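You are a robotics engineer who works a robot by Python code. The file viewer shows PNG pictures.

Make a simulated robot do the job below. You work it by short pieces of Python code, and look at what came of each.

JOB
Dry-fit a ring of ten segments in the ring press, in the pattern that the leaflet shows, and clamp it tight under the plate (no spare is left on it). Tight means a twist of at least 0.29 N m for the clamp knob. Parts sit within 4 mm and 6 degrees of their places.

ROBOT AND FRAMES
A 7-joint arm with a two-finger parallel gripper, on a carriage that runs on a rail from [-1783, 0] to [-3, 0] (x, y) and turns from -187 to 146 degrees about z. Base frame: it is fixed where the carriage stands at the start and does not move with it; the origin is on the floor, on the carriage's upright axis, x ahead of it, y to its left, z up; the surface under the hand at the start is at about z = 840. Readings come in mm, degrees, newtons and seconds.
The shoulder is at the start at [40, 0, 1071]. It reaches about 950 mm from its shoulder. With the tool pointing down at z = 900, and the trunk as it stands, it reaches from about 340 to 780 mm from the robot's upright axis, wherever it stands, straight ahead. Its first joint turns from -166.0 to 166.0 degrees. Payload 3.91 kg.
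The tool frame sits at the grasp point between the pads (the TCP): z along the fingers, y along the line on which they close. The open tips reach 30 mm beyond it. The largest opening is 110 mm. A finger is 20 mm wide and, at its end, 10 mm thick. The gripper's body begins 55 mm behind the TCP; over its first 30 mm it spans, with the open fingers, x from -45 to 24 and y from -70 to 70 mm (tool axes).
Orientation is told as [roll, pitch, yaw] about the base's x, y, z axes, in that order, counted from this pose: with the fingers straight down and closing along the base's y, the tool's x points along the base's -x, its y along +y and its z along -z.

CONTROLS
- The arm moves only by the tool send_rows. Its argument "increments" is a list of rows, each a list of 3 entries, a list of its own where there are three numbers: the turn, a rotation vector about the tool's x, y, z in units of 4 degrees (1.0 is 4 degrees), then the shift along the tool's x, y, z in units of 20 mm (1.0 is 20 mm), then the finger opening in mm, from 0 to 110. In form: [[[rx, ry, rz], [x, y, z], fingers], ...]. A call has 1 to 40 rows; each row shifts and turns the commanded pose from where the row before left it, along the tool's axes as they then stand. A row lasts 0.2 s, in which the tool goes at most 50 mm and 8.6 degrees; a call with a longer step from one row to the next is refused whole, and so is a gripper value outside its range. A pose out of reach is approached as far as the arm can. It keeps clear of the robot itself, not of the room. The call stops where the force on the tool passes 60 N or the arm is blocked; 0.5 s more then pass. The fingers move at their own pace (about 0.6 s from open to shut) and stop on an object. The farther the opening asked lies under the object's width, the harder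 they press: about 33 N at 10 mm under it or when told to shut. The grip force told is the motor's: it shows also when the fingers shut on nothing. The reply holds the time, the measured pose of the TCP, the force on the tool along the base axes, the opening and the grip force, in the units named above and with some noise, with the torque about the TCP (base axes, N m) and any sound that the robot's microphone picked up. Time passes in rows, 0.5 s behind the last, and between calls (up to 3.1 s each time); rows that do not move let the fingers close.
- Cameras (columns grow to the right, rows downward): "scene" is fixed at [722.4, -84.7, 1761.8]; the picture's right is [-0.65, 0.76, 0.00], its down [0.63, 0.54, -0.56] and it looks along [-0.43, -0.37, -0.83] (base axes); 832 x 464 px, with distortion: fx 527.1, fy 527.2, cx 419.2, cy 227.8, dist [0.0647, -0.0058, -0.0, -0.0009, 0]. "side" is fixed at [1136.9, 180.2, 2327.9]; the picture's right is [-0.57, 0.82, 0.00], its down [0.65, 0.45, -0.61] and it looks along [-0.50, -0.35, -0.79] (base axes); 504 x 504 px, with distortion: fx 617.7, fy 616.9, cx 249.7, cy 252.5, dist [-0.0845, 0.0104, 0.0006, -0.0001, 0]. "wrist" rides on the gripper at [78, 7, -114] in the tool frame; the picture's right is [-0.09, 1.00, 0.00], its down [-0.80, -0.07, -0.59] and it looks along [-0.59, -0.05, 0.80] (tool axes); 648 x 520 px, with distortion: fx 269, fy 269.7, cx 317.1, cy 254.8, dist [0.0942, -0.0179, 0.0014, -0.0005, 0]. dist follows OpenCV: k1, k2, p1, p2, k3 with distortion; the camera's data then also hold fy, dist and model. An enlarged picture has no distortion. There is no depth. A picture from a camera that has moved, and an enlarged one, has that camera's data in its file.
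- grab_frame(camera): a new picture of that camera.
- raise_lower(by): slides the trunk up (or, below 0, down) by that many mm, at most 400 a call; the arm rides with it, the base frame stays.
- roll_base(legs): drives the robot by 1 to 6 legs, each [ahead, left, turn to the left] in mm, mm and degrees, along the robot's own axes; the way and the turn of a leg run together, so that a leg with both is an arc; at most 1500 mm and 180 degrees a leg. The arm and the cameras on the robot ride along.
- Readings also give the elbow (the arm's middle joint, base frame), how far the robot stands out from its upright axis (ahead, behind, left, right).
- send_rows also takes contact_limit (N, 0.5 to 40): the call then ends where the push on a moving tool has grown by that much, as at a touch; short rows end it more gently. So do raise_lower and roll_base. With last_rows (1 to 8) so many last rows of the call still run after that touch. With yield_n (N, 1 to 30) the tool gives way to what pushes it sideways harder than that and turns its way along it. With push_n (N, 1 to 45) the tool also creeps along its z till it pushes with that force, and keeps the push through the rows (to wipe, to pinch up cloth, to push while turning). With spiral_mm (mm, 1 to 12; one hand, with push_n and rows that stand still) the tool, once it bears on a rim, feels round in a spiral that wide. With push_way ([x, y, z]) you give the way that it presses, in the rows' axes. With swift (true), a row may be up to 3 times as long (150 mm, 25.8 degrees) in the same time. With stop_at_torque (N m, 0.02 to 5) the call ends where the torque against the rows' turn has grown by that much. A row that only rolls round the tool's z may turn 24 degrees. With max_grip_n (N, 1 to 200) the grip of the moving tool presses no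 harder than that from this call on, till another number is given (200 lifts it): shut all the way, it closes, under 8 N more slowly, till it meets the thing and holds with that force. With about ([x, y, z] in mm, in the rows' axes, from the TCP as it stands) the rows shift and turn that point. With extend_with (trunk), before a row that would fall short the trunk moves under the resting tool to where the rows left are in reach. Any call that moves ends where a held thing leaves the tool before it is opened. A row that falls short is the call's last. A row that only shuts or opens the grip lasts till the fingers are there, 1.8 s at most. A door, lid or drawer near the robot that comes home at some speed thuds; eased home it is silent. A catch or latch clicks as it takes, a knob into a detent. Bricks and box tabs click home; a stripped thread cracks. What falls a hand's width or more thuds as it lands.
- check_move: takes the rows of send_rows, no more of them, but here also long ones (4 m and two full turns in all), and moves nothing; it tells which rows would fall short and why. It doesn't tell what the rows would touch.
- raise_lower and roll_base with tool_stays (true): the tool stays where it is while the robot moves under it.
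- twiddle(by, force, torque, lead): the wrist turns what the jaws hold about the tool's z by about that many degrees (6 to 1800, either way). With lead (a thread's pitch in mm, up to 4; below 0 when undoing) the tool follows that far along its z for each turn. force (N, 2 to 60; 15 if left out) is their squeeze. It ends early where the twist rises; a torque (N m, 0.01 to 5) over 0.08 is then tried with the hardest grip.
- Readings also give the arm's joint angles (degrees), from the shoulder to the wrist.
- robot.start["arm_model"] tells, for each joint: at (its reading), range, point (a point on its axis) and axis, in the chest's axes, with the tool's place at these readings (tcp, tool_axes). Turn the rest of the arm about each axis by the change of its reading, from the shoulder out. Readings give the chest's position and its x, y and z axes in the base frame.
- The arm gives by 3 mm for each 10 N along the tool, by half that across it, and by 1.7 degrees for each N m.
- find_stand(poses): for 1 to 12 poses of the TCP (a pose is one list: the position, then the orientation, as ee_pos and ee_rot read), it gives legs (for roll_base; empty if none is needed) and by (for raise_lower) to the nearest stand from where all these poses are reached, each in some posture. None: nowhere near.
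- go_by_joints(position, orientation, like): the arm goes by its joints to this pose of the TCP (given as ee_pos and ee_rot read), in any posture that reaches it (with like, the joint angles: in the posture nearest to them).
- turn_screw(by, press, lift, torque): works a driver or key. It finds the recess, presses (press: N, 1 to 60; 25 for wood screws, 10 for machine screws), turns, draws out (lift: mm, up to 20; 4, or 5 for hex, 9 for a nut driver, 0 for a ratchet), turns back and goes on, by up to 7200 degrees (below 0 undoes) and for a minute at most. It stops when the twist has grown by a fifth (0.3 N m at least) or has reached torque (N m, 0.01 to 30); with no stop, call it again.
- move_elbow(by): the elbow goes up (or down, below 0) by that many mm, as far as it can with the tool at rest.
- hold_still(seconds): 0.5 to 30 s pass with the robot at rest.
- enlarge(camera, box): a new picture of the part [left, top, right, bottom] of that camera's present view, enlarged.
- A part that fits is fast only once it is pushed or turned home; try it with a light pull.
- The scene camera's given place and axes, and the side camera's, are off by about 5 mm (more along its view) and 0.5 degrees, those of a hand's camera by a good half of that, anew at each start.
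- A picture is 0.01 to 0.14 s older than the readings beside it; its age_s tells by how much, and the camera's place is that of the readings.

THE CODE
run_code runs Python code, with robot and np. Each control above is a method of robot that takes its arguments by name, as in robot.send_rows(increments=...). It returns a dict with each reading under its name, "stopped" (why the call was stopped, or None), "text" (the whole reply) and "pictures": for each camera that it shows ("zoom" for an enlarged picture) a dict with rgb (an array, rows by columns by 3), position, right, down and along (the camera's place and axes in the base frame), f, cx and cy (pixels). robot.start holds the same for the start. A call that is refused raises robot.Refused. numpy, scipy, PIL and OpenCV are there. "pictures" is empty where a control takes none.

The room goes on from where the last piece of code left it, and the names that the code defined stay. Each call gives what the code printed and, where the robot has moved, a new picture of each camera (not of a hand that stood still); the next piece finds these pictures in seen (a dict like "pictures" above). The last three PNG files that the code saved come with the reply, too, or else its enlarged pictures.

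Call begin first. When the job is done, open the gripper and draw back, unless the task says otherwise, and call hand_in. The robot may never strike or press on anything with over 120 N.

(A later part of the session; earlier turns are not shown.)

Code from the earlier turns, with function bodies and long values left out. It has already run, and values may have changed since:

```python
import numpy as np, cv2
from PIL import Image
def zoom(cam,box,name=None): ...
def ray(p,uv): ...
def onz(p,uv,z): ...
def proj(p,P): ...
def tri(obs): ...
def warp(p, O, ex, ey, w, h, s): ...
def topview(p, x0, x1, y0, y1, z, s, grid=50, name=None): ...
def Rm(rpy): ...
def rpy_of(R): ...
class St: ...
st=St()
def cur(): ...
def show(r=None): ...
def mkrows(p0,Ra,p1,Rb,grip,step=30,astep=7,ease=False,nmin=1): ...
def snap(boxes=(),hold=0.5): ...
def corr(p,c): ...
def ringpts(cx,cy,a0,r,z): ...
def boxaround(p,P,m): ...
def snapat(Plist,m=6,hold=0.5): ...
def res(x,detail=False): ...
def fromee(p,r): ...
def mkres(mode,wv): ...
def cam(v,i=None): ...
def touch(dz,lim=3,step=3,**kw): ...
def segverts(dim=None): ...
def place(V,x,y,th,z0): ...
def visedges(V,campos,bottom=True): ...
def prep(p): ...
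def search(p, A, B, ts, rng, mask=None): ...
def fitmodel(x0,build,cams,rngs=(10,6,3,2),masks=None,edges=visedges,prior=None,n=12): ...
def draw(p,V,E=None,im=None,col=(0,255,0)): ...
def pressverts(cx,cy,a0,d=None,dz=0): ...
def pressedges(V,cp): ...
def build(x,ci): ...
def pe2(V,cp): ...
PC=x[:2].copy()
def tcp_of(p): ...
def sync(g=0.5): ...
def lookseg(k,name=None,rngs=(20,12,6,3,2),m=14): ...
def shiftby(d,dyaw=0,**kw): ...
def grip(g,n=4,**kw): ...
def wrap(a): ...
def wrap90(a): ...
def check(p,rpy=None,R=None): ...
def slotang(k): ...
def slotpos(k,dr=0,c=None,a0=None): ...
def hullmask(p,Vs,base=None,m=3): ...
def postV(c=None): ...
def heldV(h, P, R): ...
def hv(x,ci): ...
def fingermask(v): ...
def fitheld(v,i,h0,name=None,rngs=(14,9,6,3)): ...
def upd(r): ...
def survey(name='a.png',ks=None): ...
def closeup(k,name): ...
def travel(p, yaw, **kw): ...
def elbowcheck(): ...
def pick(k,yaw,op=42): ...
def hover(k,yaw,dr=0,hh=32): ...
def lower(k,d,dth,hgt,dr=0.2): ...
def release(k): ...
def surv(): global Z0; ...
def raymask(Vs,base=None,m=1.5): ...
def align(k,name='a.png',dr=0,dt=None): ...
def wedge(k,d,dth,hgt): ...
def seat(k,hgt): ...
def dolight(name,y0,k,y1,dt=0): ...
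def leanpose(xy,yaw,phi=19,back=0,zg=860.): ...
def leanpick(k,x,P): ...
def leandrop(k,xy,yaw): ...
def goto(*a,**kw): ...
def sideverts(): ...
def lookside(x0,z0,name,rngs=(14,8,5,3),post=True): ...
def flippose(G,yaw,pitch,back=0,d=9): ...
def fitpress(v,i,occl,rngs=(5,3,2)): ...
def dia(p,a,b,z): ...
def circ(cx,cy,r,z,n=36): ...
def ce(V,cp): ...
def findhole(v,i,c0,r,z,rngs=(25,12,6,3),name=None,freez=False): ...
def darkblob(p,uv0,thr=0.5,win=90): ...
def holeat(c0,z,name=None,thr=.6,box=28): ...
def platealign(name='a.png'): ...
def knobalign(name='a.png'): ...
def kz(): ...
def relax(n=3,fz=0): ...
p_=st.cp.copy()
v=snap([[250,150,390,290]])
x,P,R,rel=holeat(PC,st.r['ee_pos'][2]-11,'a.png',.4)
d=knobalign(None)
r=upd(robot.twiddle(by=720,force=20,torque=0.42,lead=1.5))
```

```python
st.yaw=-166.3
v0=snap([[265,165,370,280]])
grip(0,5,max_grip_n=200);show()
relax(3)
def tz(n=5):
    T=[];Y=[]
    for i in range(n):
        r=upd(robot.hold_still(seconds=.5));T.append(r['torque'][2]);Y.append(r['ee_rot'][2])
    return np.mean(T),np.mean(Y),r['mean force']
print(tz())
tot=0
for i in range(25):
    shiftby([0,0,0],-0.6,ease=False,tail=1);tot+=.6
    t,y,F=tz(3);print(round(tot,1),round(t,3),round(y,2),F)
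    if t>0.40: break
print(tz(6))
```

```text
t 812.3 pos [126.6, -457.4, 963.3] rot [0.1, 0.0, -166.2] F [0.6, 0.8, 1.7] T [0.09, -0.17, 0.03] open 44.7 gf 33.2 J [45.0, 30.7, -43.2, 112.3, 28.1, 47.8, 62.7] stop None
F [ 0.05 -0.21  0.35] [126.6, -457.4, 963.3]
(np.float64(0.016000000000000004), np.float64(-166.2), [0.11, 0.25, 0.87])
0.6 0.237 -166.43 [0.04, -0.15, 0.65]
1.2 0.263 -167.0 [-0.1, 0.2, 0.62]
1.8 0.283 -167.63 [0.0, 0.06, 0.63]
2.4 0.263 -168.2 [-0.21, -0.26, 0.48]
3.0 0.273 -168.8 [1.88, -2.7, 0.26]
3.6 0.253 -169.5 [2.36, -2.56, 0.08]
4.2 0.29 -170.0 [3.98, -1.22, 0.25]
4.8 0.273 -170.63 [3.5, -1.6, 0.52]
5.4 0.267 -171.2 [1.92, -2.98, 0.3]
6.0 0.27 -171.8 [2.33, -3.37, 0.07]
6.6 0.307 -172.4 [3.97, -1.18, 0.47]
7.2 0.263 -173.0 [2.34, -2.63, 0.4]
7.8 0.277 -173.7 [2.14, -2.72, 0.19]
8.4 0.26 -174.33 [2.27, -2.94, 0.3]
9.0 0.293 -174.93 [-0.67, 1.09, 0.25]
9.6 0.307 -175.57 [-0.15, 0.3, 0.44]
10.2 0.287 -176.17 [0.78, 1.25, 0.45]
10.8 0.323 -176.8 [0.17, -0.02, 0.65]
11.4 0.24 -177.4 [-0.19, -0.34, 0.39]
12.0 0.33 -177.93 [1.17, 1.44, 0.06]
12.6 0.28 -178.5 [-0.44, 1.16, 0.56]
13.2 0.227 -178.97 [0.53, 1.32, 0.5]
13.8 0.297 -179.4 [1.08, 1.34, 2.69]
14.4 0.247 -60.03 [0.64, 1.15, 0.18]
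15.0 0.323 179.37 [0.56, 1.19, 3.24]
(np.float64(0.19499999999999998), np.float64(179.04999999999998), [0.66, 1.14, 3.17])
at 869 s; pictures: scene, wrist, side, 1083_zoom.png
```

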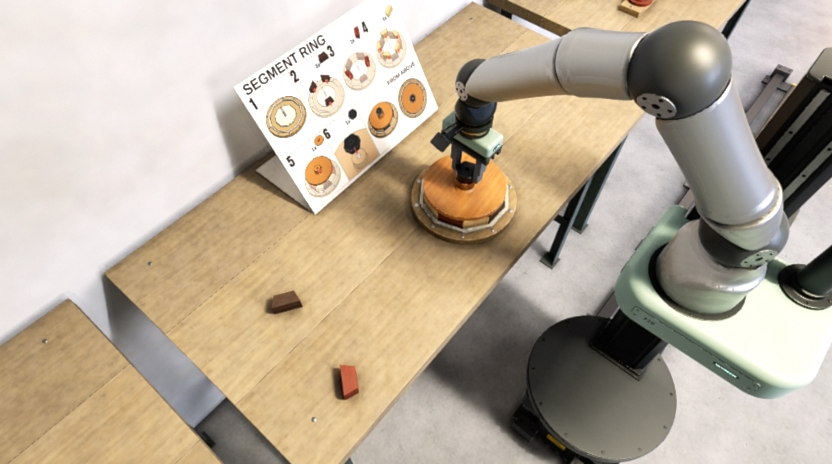

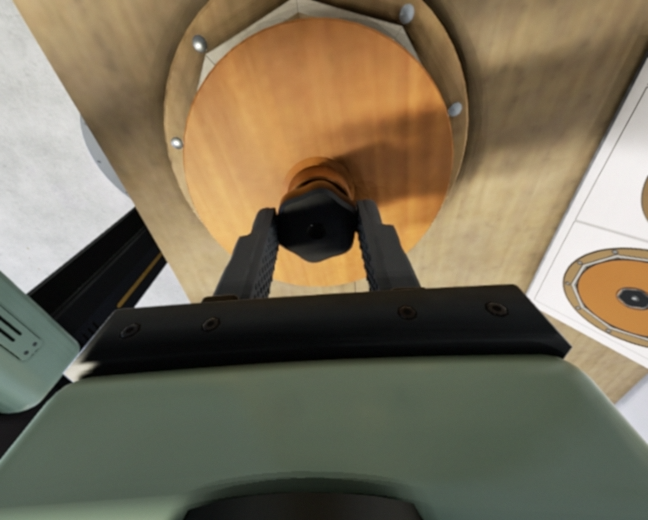

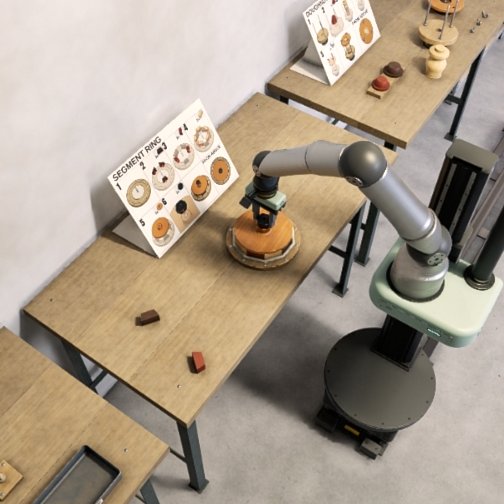

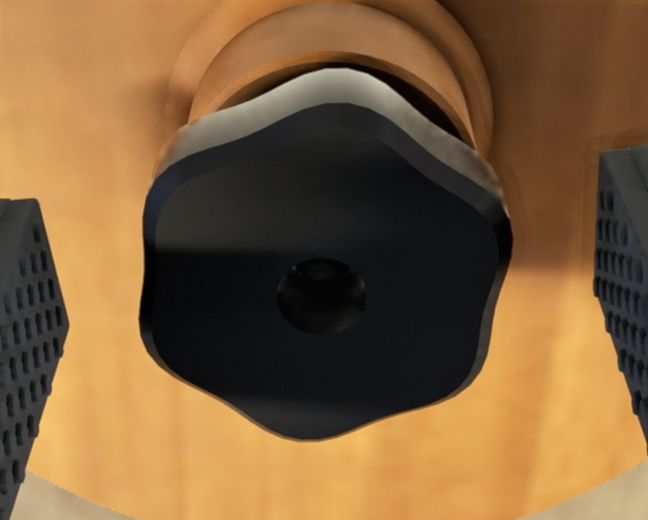

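```python
def knobtop(v,name=None):
    p=cam(v,0);P,R=tcp_of(p)
    im=topview(p,P[0]-32,P[0]+32,P[1]-32,P[1]+32,P[2]-11,9,grid=0)
    im=(255*(im/255.)**0.55).astype(np.uint8)
    if name: Image.fromarray(im).save(name)
    return im
v1=snap([[265,165,370,280]])
Image.fromarray(np.hstack([knobtop(v0),knobtop(v1)])).save('a.png')
zoom('scene',[440,140,500,200],'b.png');show()
```

```text
t 869.6 pos [126.6, -457.2, 963.3] rot [0.5, 0.0, 179.0] F [0.8, 1.2, 5.0] T [-0.1, -0.05, 0.1] open 44.7 gf 32.4 J [42.3, 31.8, -46.7, 112.5, 30.9, 48.3, 75.2] stop None
at 870 s; pictures: scene, wrist, side, a.png, b.png
```

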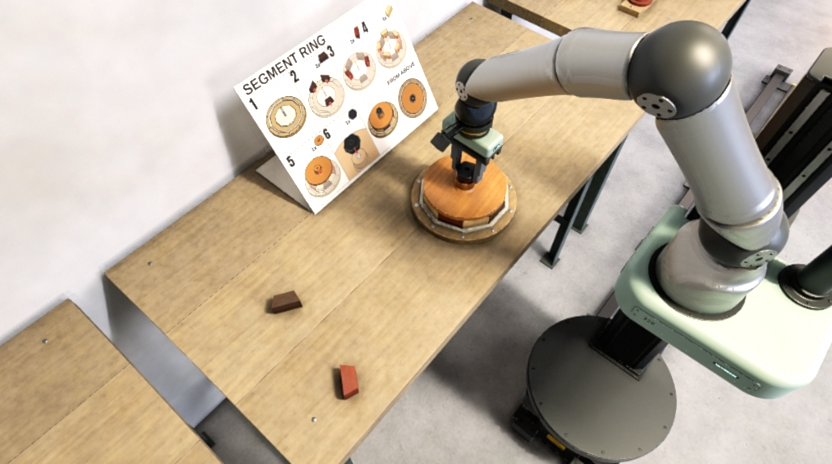

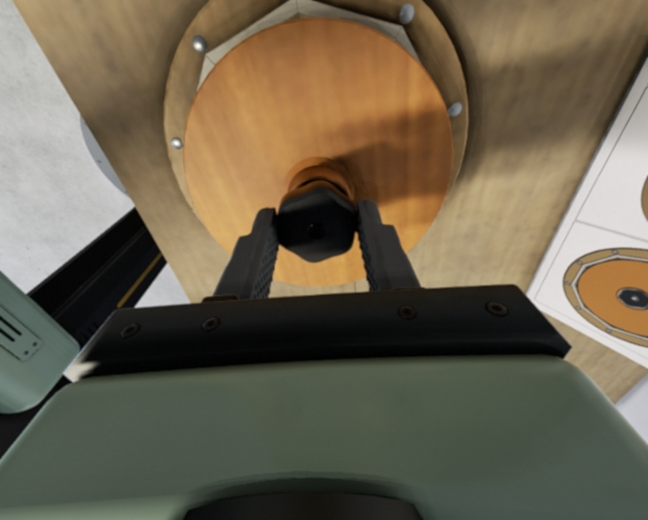

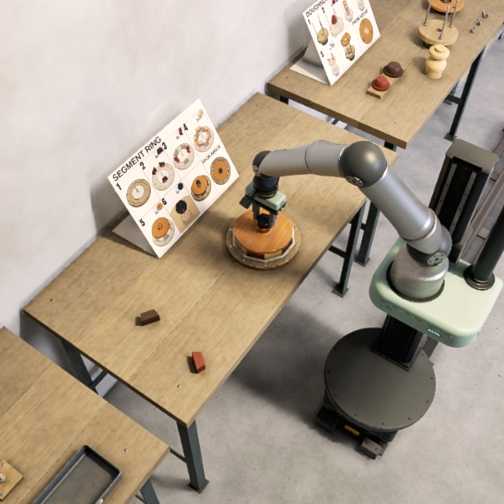

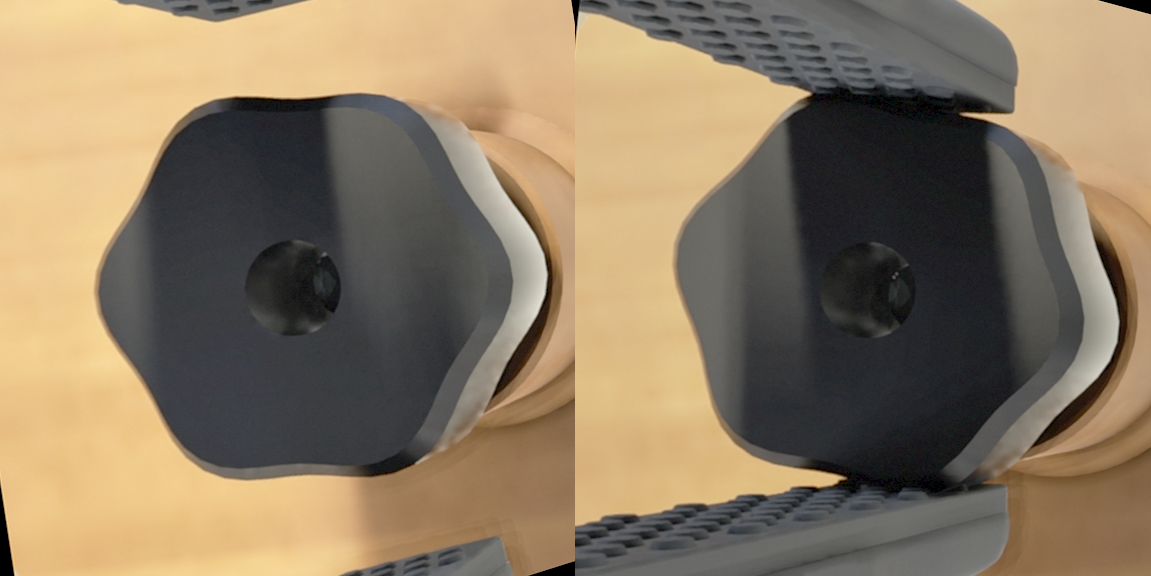

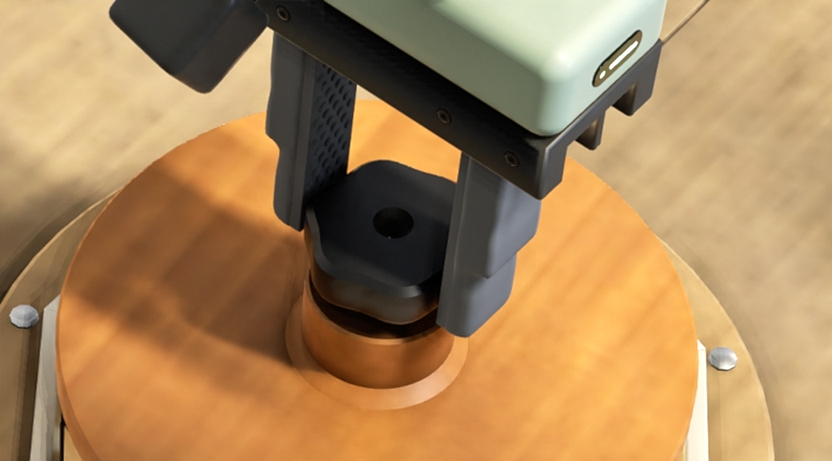

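```python
relax(2)
tot=0;hist=[]
for i in range(25):
    r=shiftby([0,0,0],-2,ease=False,tail=0,astep=1);tot+=2
    t0=r['torque'][2];r=upd(robot.hold_still(seconds=.5));hist.append((t0,r['torque'][2]))
    print(tot,hist[-1],r['ee_rot'][2],r['mean force'],r['opening'])
    if len(hist)>1 and np.mean(hist[-2:])>0.46: break
v2_=snap([[265,165,370,280]])
Image.fromarray(np.hstack([knobtop(v1),knobtop(v2_)])).save('a.png')
```

```text
F [0.62 1.01 2.86] [126.6, -457.2, 963.3]
F [ 2.12 -2.06 -0.07] [126.6, -457.2, 963.3]
2 (0.46, 0.51) 177.7 [0.57, 1.72, -3.32] 44.7
4 (0.61, 0.36) 175.7 [0.07, 2.22, -3.22] 44.7
at 876 s; pictures: scene, wrist, side, a.png
```

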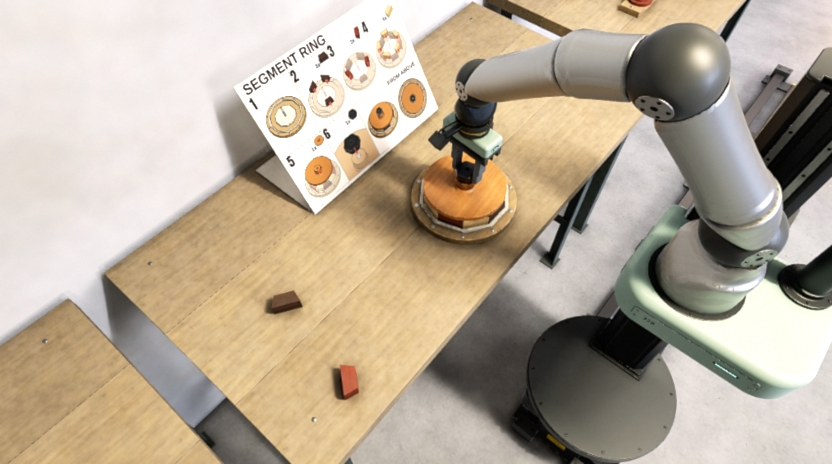

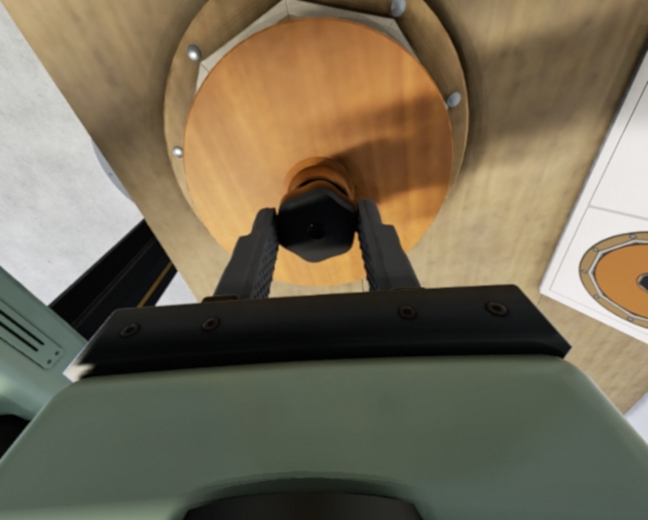

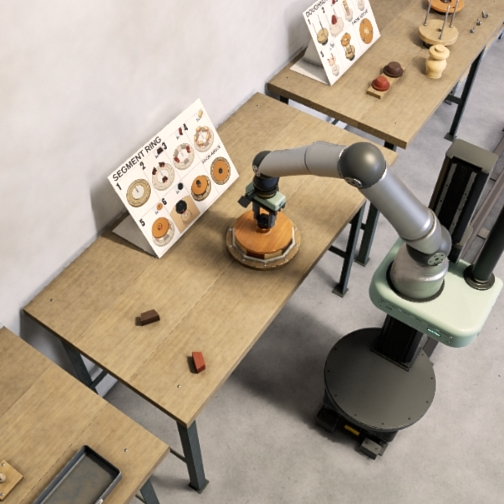

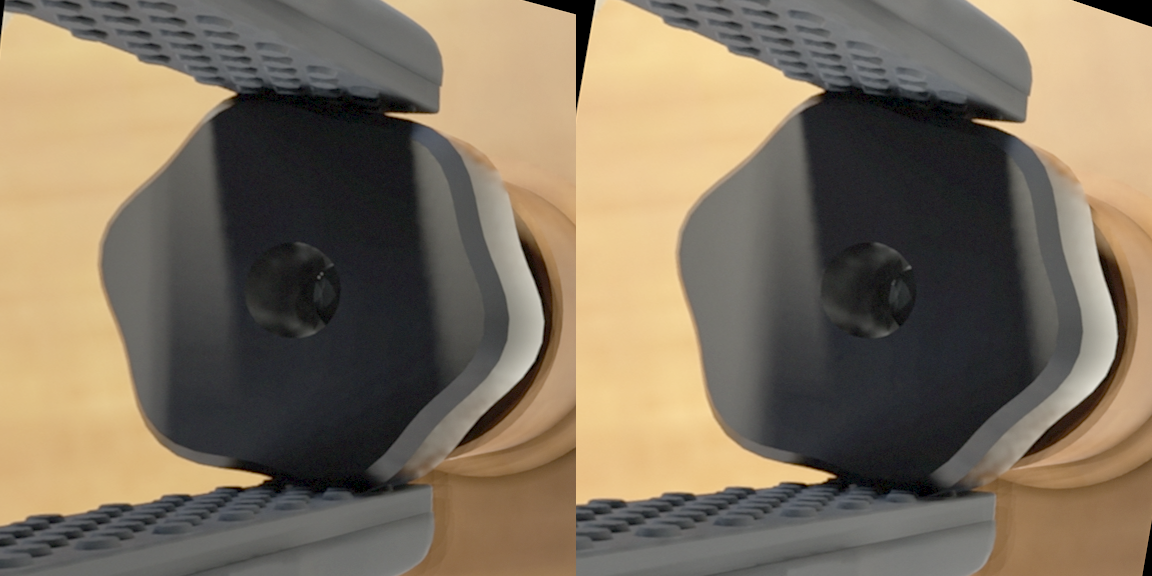

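```python
hist=[];tot=0
for i in range(45):
    r=shiftby([0,0,0],-0.8,ease=False,tail=1);tot+=.8
    T=[r['torque'][2]]
    for j in range(3): T.append(upd(robot.hold_still(seconds=.5))['torque'][2])
    hist.append(np.mean(T[1:]));F=np.array(st.r['mean force'])
    print(round(tot,1),T,round(hist[-1],3),st.r['ee_rot'][2],F)
    if max(T)>0.75 or (len(hist)>=4 and np.mean(hist[-4:])>0.385): break
v3_=snap([[265,165,370,280]])
Image.fromarray(np.hstack([knobtop(v2_),knobtop(v3_)])).save('a.png')
```

```text
0.8 [0.6, 0.51, 0.3, 0.23] 0.347 174.5 [ 0.55  1.78 -3.54]
1.6 [0.68, 0.37, 0.37, 0.26] 0.333 173.4 [-1.26  4.02 -2.98]
2.4 [0.47, 0.3, 0.34, 0.22] 0.287 172.7 [-1.03  3.89 -2.58]
3.2 [0.42, 0.41, 0.42, 0.3] 0.377 172.1 [-1.07  4.01 -3.07]
4.0 [0.58, 0.52, 0.38, 0.25] 0.383 171.1 [ 0.3   1.61 -2.8 ]
4.8 [0.55, 0.38, 0.24, 0.2] 0.273 170.4 [ 0.27  2.1  -2.98]
5.6 [0.56, 0.49, 0.44, 0.36] 0.43 169.5 [ 0.61  1.73 -3.26]
6.4 [0.5, 0.36, 0.26, 0.32] 0.313 168.8 [ 0.65  1.68 -3.58]
7.2 [0.7, 0.59, 0.49, 0.33] 0.47 167.8 [ 0.58  2.44 -3.53]
8.0 [0.51, 0.36, 0.35, 0.21] 0.307 167.2 [-0.61  4.33 -3.08]
8.8 [0.59, 0.31, 0.39, 0.21] 0.303 166.4 [-0.49  4.39 -3.39]
9.6 [0.72, 0.46, 0.47, 0.35] 0.427 165.4 [ 0.48  2.21 -3.17]
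10.4 [0.47, 0.35, 0.27, 0.25] 0.29 164.8 [-1.    4.3  -3.14]
11.2 [0.71, 0.48, 0.41, 0.39] 0.427 163.7 [-0.92  4.22 -3.13]
12.0 [0.52, 0.45, 0.29, 0.32] 0.353 163.3 [-1.12  4.74 -2.92]
12.8 [0.63, 0.55, 0.42, 0.38] 0.45 162.4 [ 0.01  1.92 -3.31]
13.6 [0.54, 0.51, 0.43, 0.34] 0.427 161.6 [ 0.55  1.49 -3.07]
at 911 s; pictures: scene, wrist, side, a.png
```

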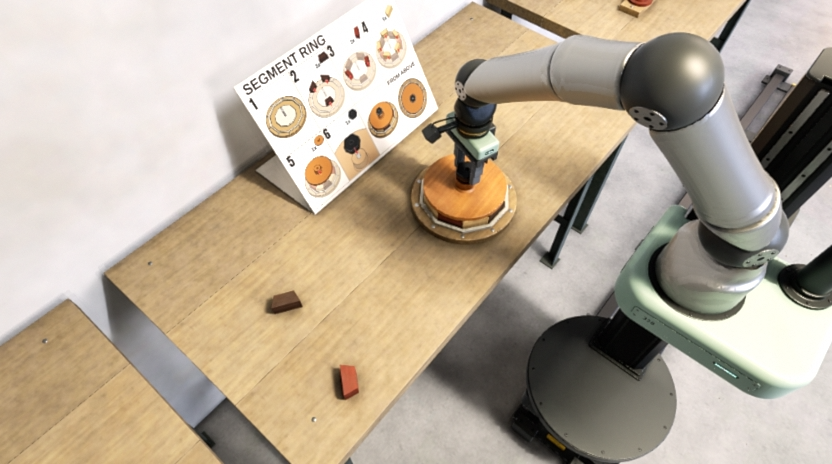

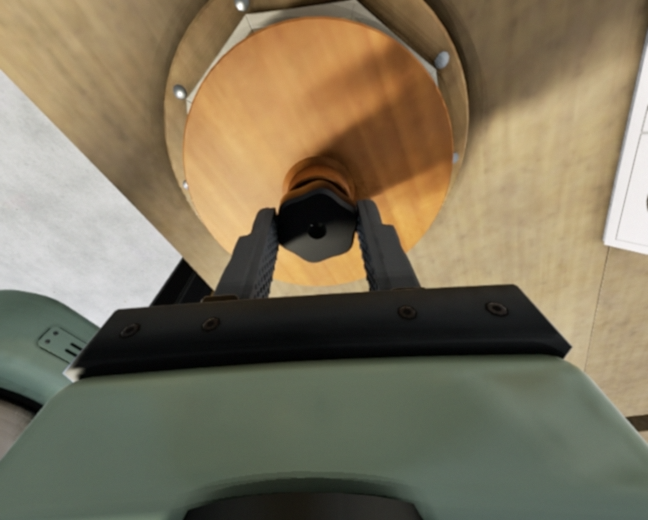

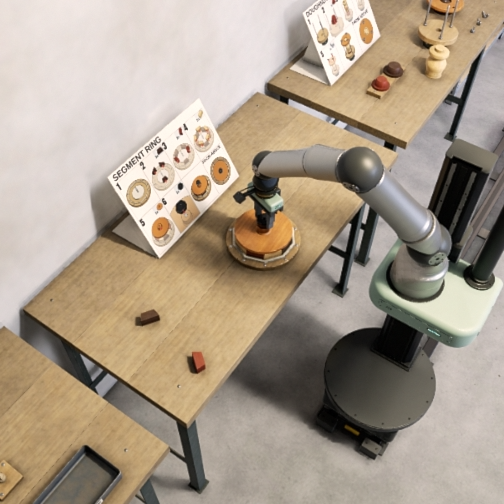

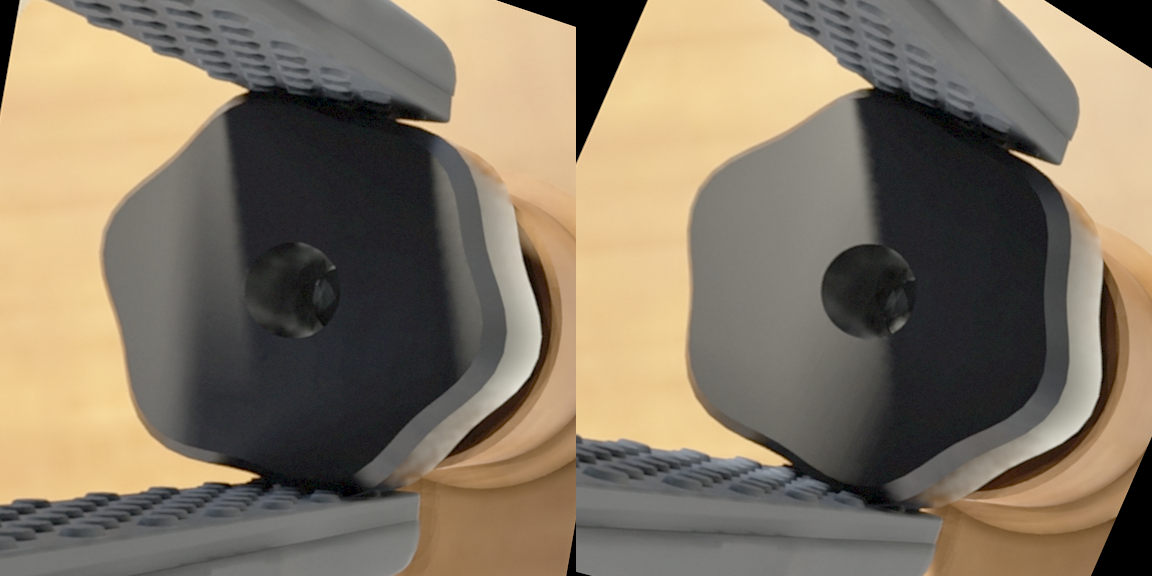

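```python
r=upd(robot.hold_still(seconds=2));print(r['text'])
grip(70,5);show()
st.cp,st.cR=cur();st.yaw=-198.4
shiftby([0,0,25],step=6);shiftby([0,0,50],step=20)
travel([PC[0],PC[1]+10,1050],-90,grip=100);upd(robot.move_elbow(by=100))
v=snapat([ringpts(PC[0],PC[1],0,118,858)]);Image.fromarray(v['z'][0]['rgb']).save('a.png')
travel([-40,-420,1170],-60);show()
z1=zoom('scene',[405,140,525,250],'b.png');z2=zoom('side',[215,195,315,280],'c.png')
```

```text
t: 913.0
ee_pos: [126.7, -457.1, 963.3]
ee_rot: [0.3, -0.1, 161.5]
force: [0.8, 1.7, -2.9]
mean force: [0.69, 1.75, -3.15]
torque: [-0.29, 0.14, 0.26]
opening: 44.7
grasp_force: 32.8
joint angles: [39.3, 33.6, -50.9, 112.5, 34.0, 49.7, 90.2]
elbow: [199.6, -167.9, 1375.7]
trunk travel left (down, up): [-516.0, 74.0]
robot x, y, heading: [2.8, 3.1, 0.0]
stands out: [273.0, 1994.0, 220.0, 518.0]
chest position: [-0.3, 0.6, 1070.2]
chest axes: [[1.0, 0.002, -0.0001], [-0.002, 1.0, 0.0001], [0.0001, -0.0001, 1.0]]
stops so far: 1, the hardest at 85 N
t 915.8 pos [126.4, -457.6, 961.9] rot [0.0, 0.3, 161.0] F [-0.6, 1.2, -0.6] T [-0.01, -0.01, -0.04] open 69.9 gf 0.1 J [39.8, 33.9, -50.7, 112.3, 34.4, 50.1, 90.3] stop None
{'out of reach, approached as far as the arm can': 'row 1'}
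t 925.6 pos [-40.0, -421.6, 1171.3] rot [0.0, -0.1, -59.6] F [0.9, 0.5, 0.2] T [0.03, 0.01, 0.04] open 99.9 gf 0.0 J [64.8, 6.9, -39.4, 101.6, 4.7, 73.1, -45.6] stop None
at 926 s; pictures: scene, wrist, side, a.png, b.png, c.png
```

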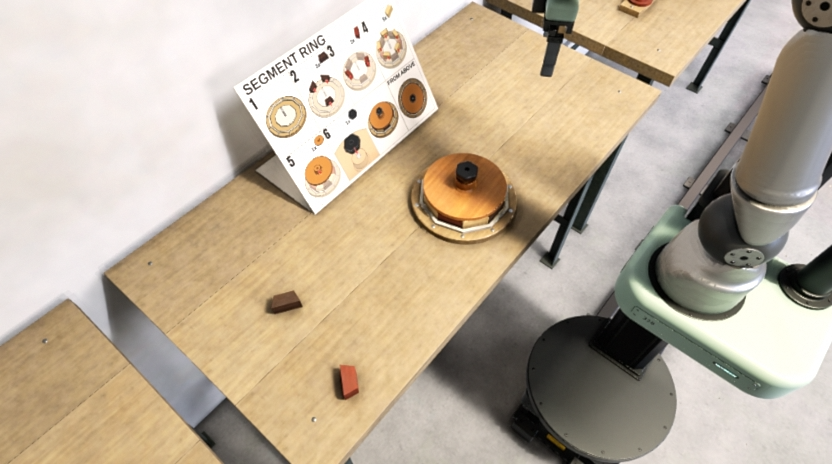

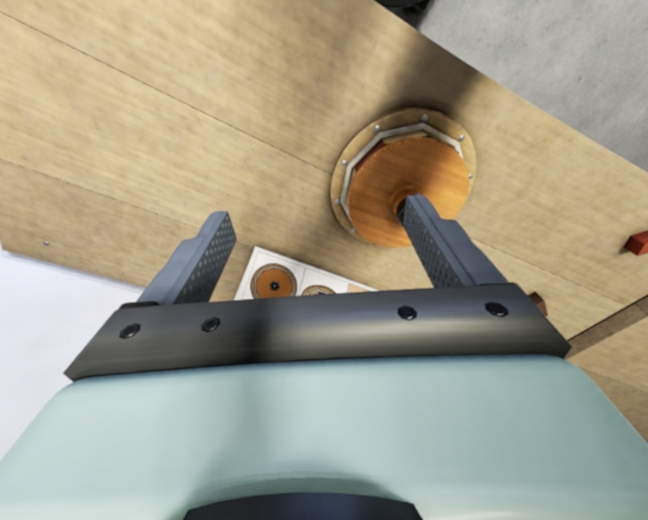

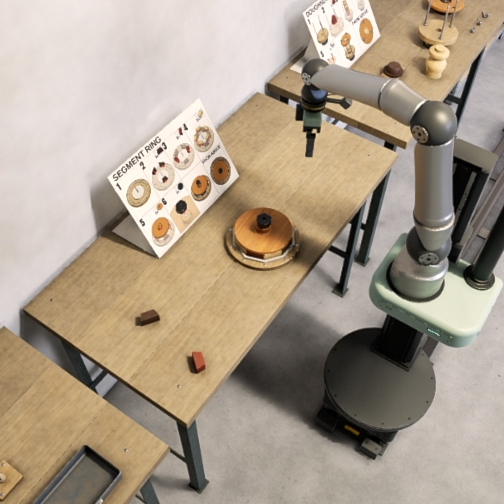

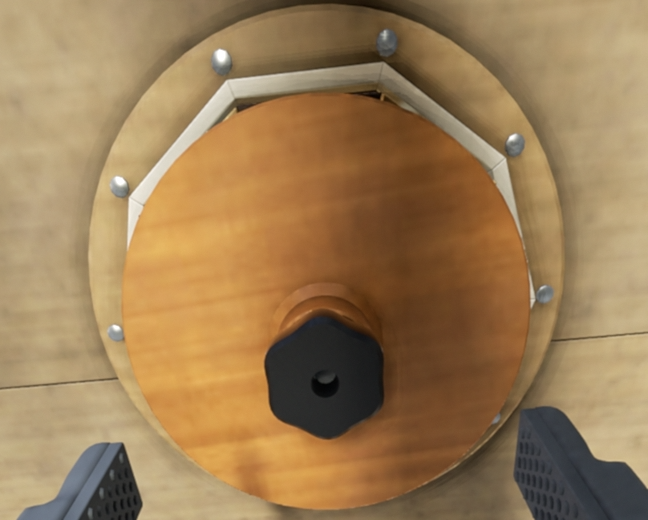

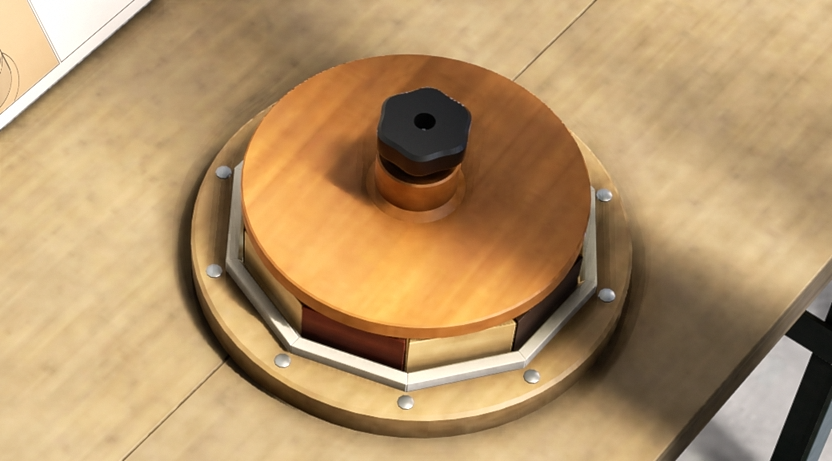

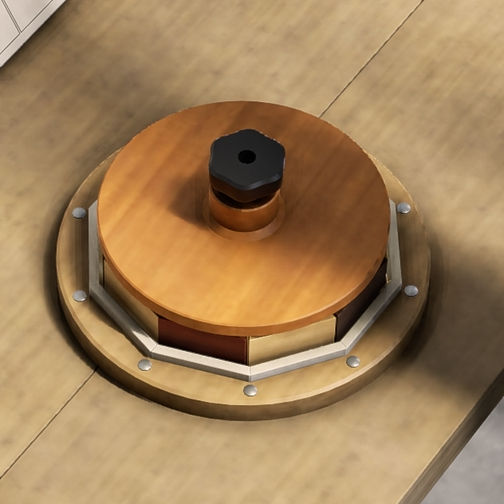

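Request:
hand_in()

```text
Handed in.
```

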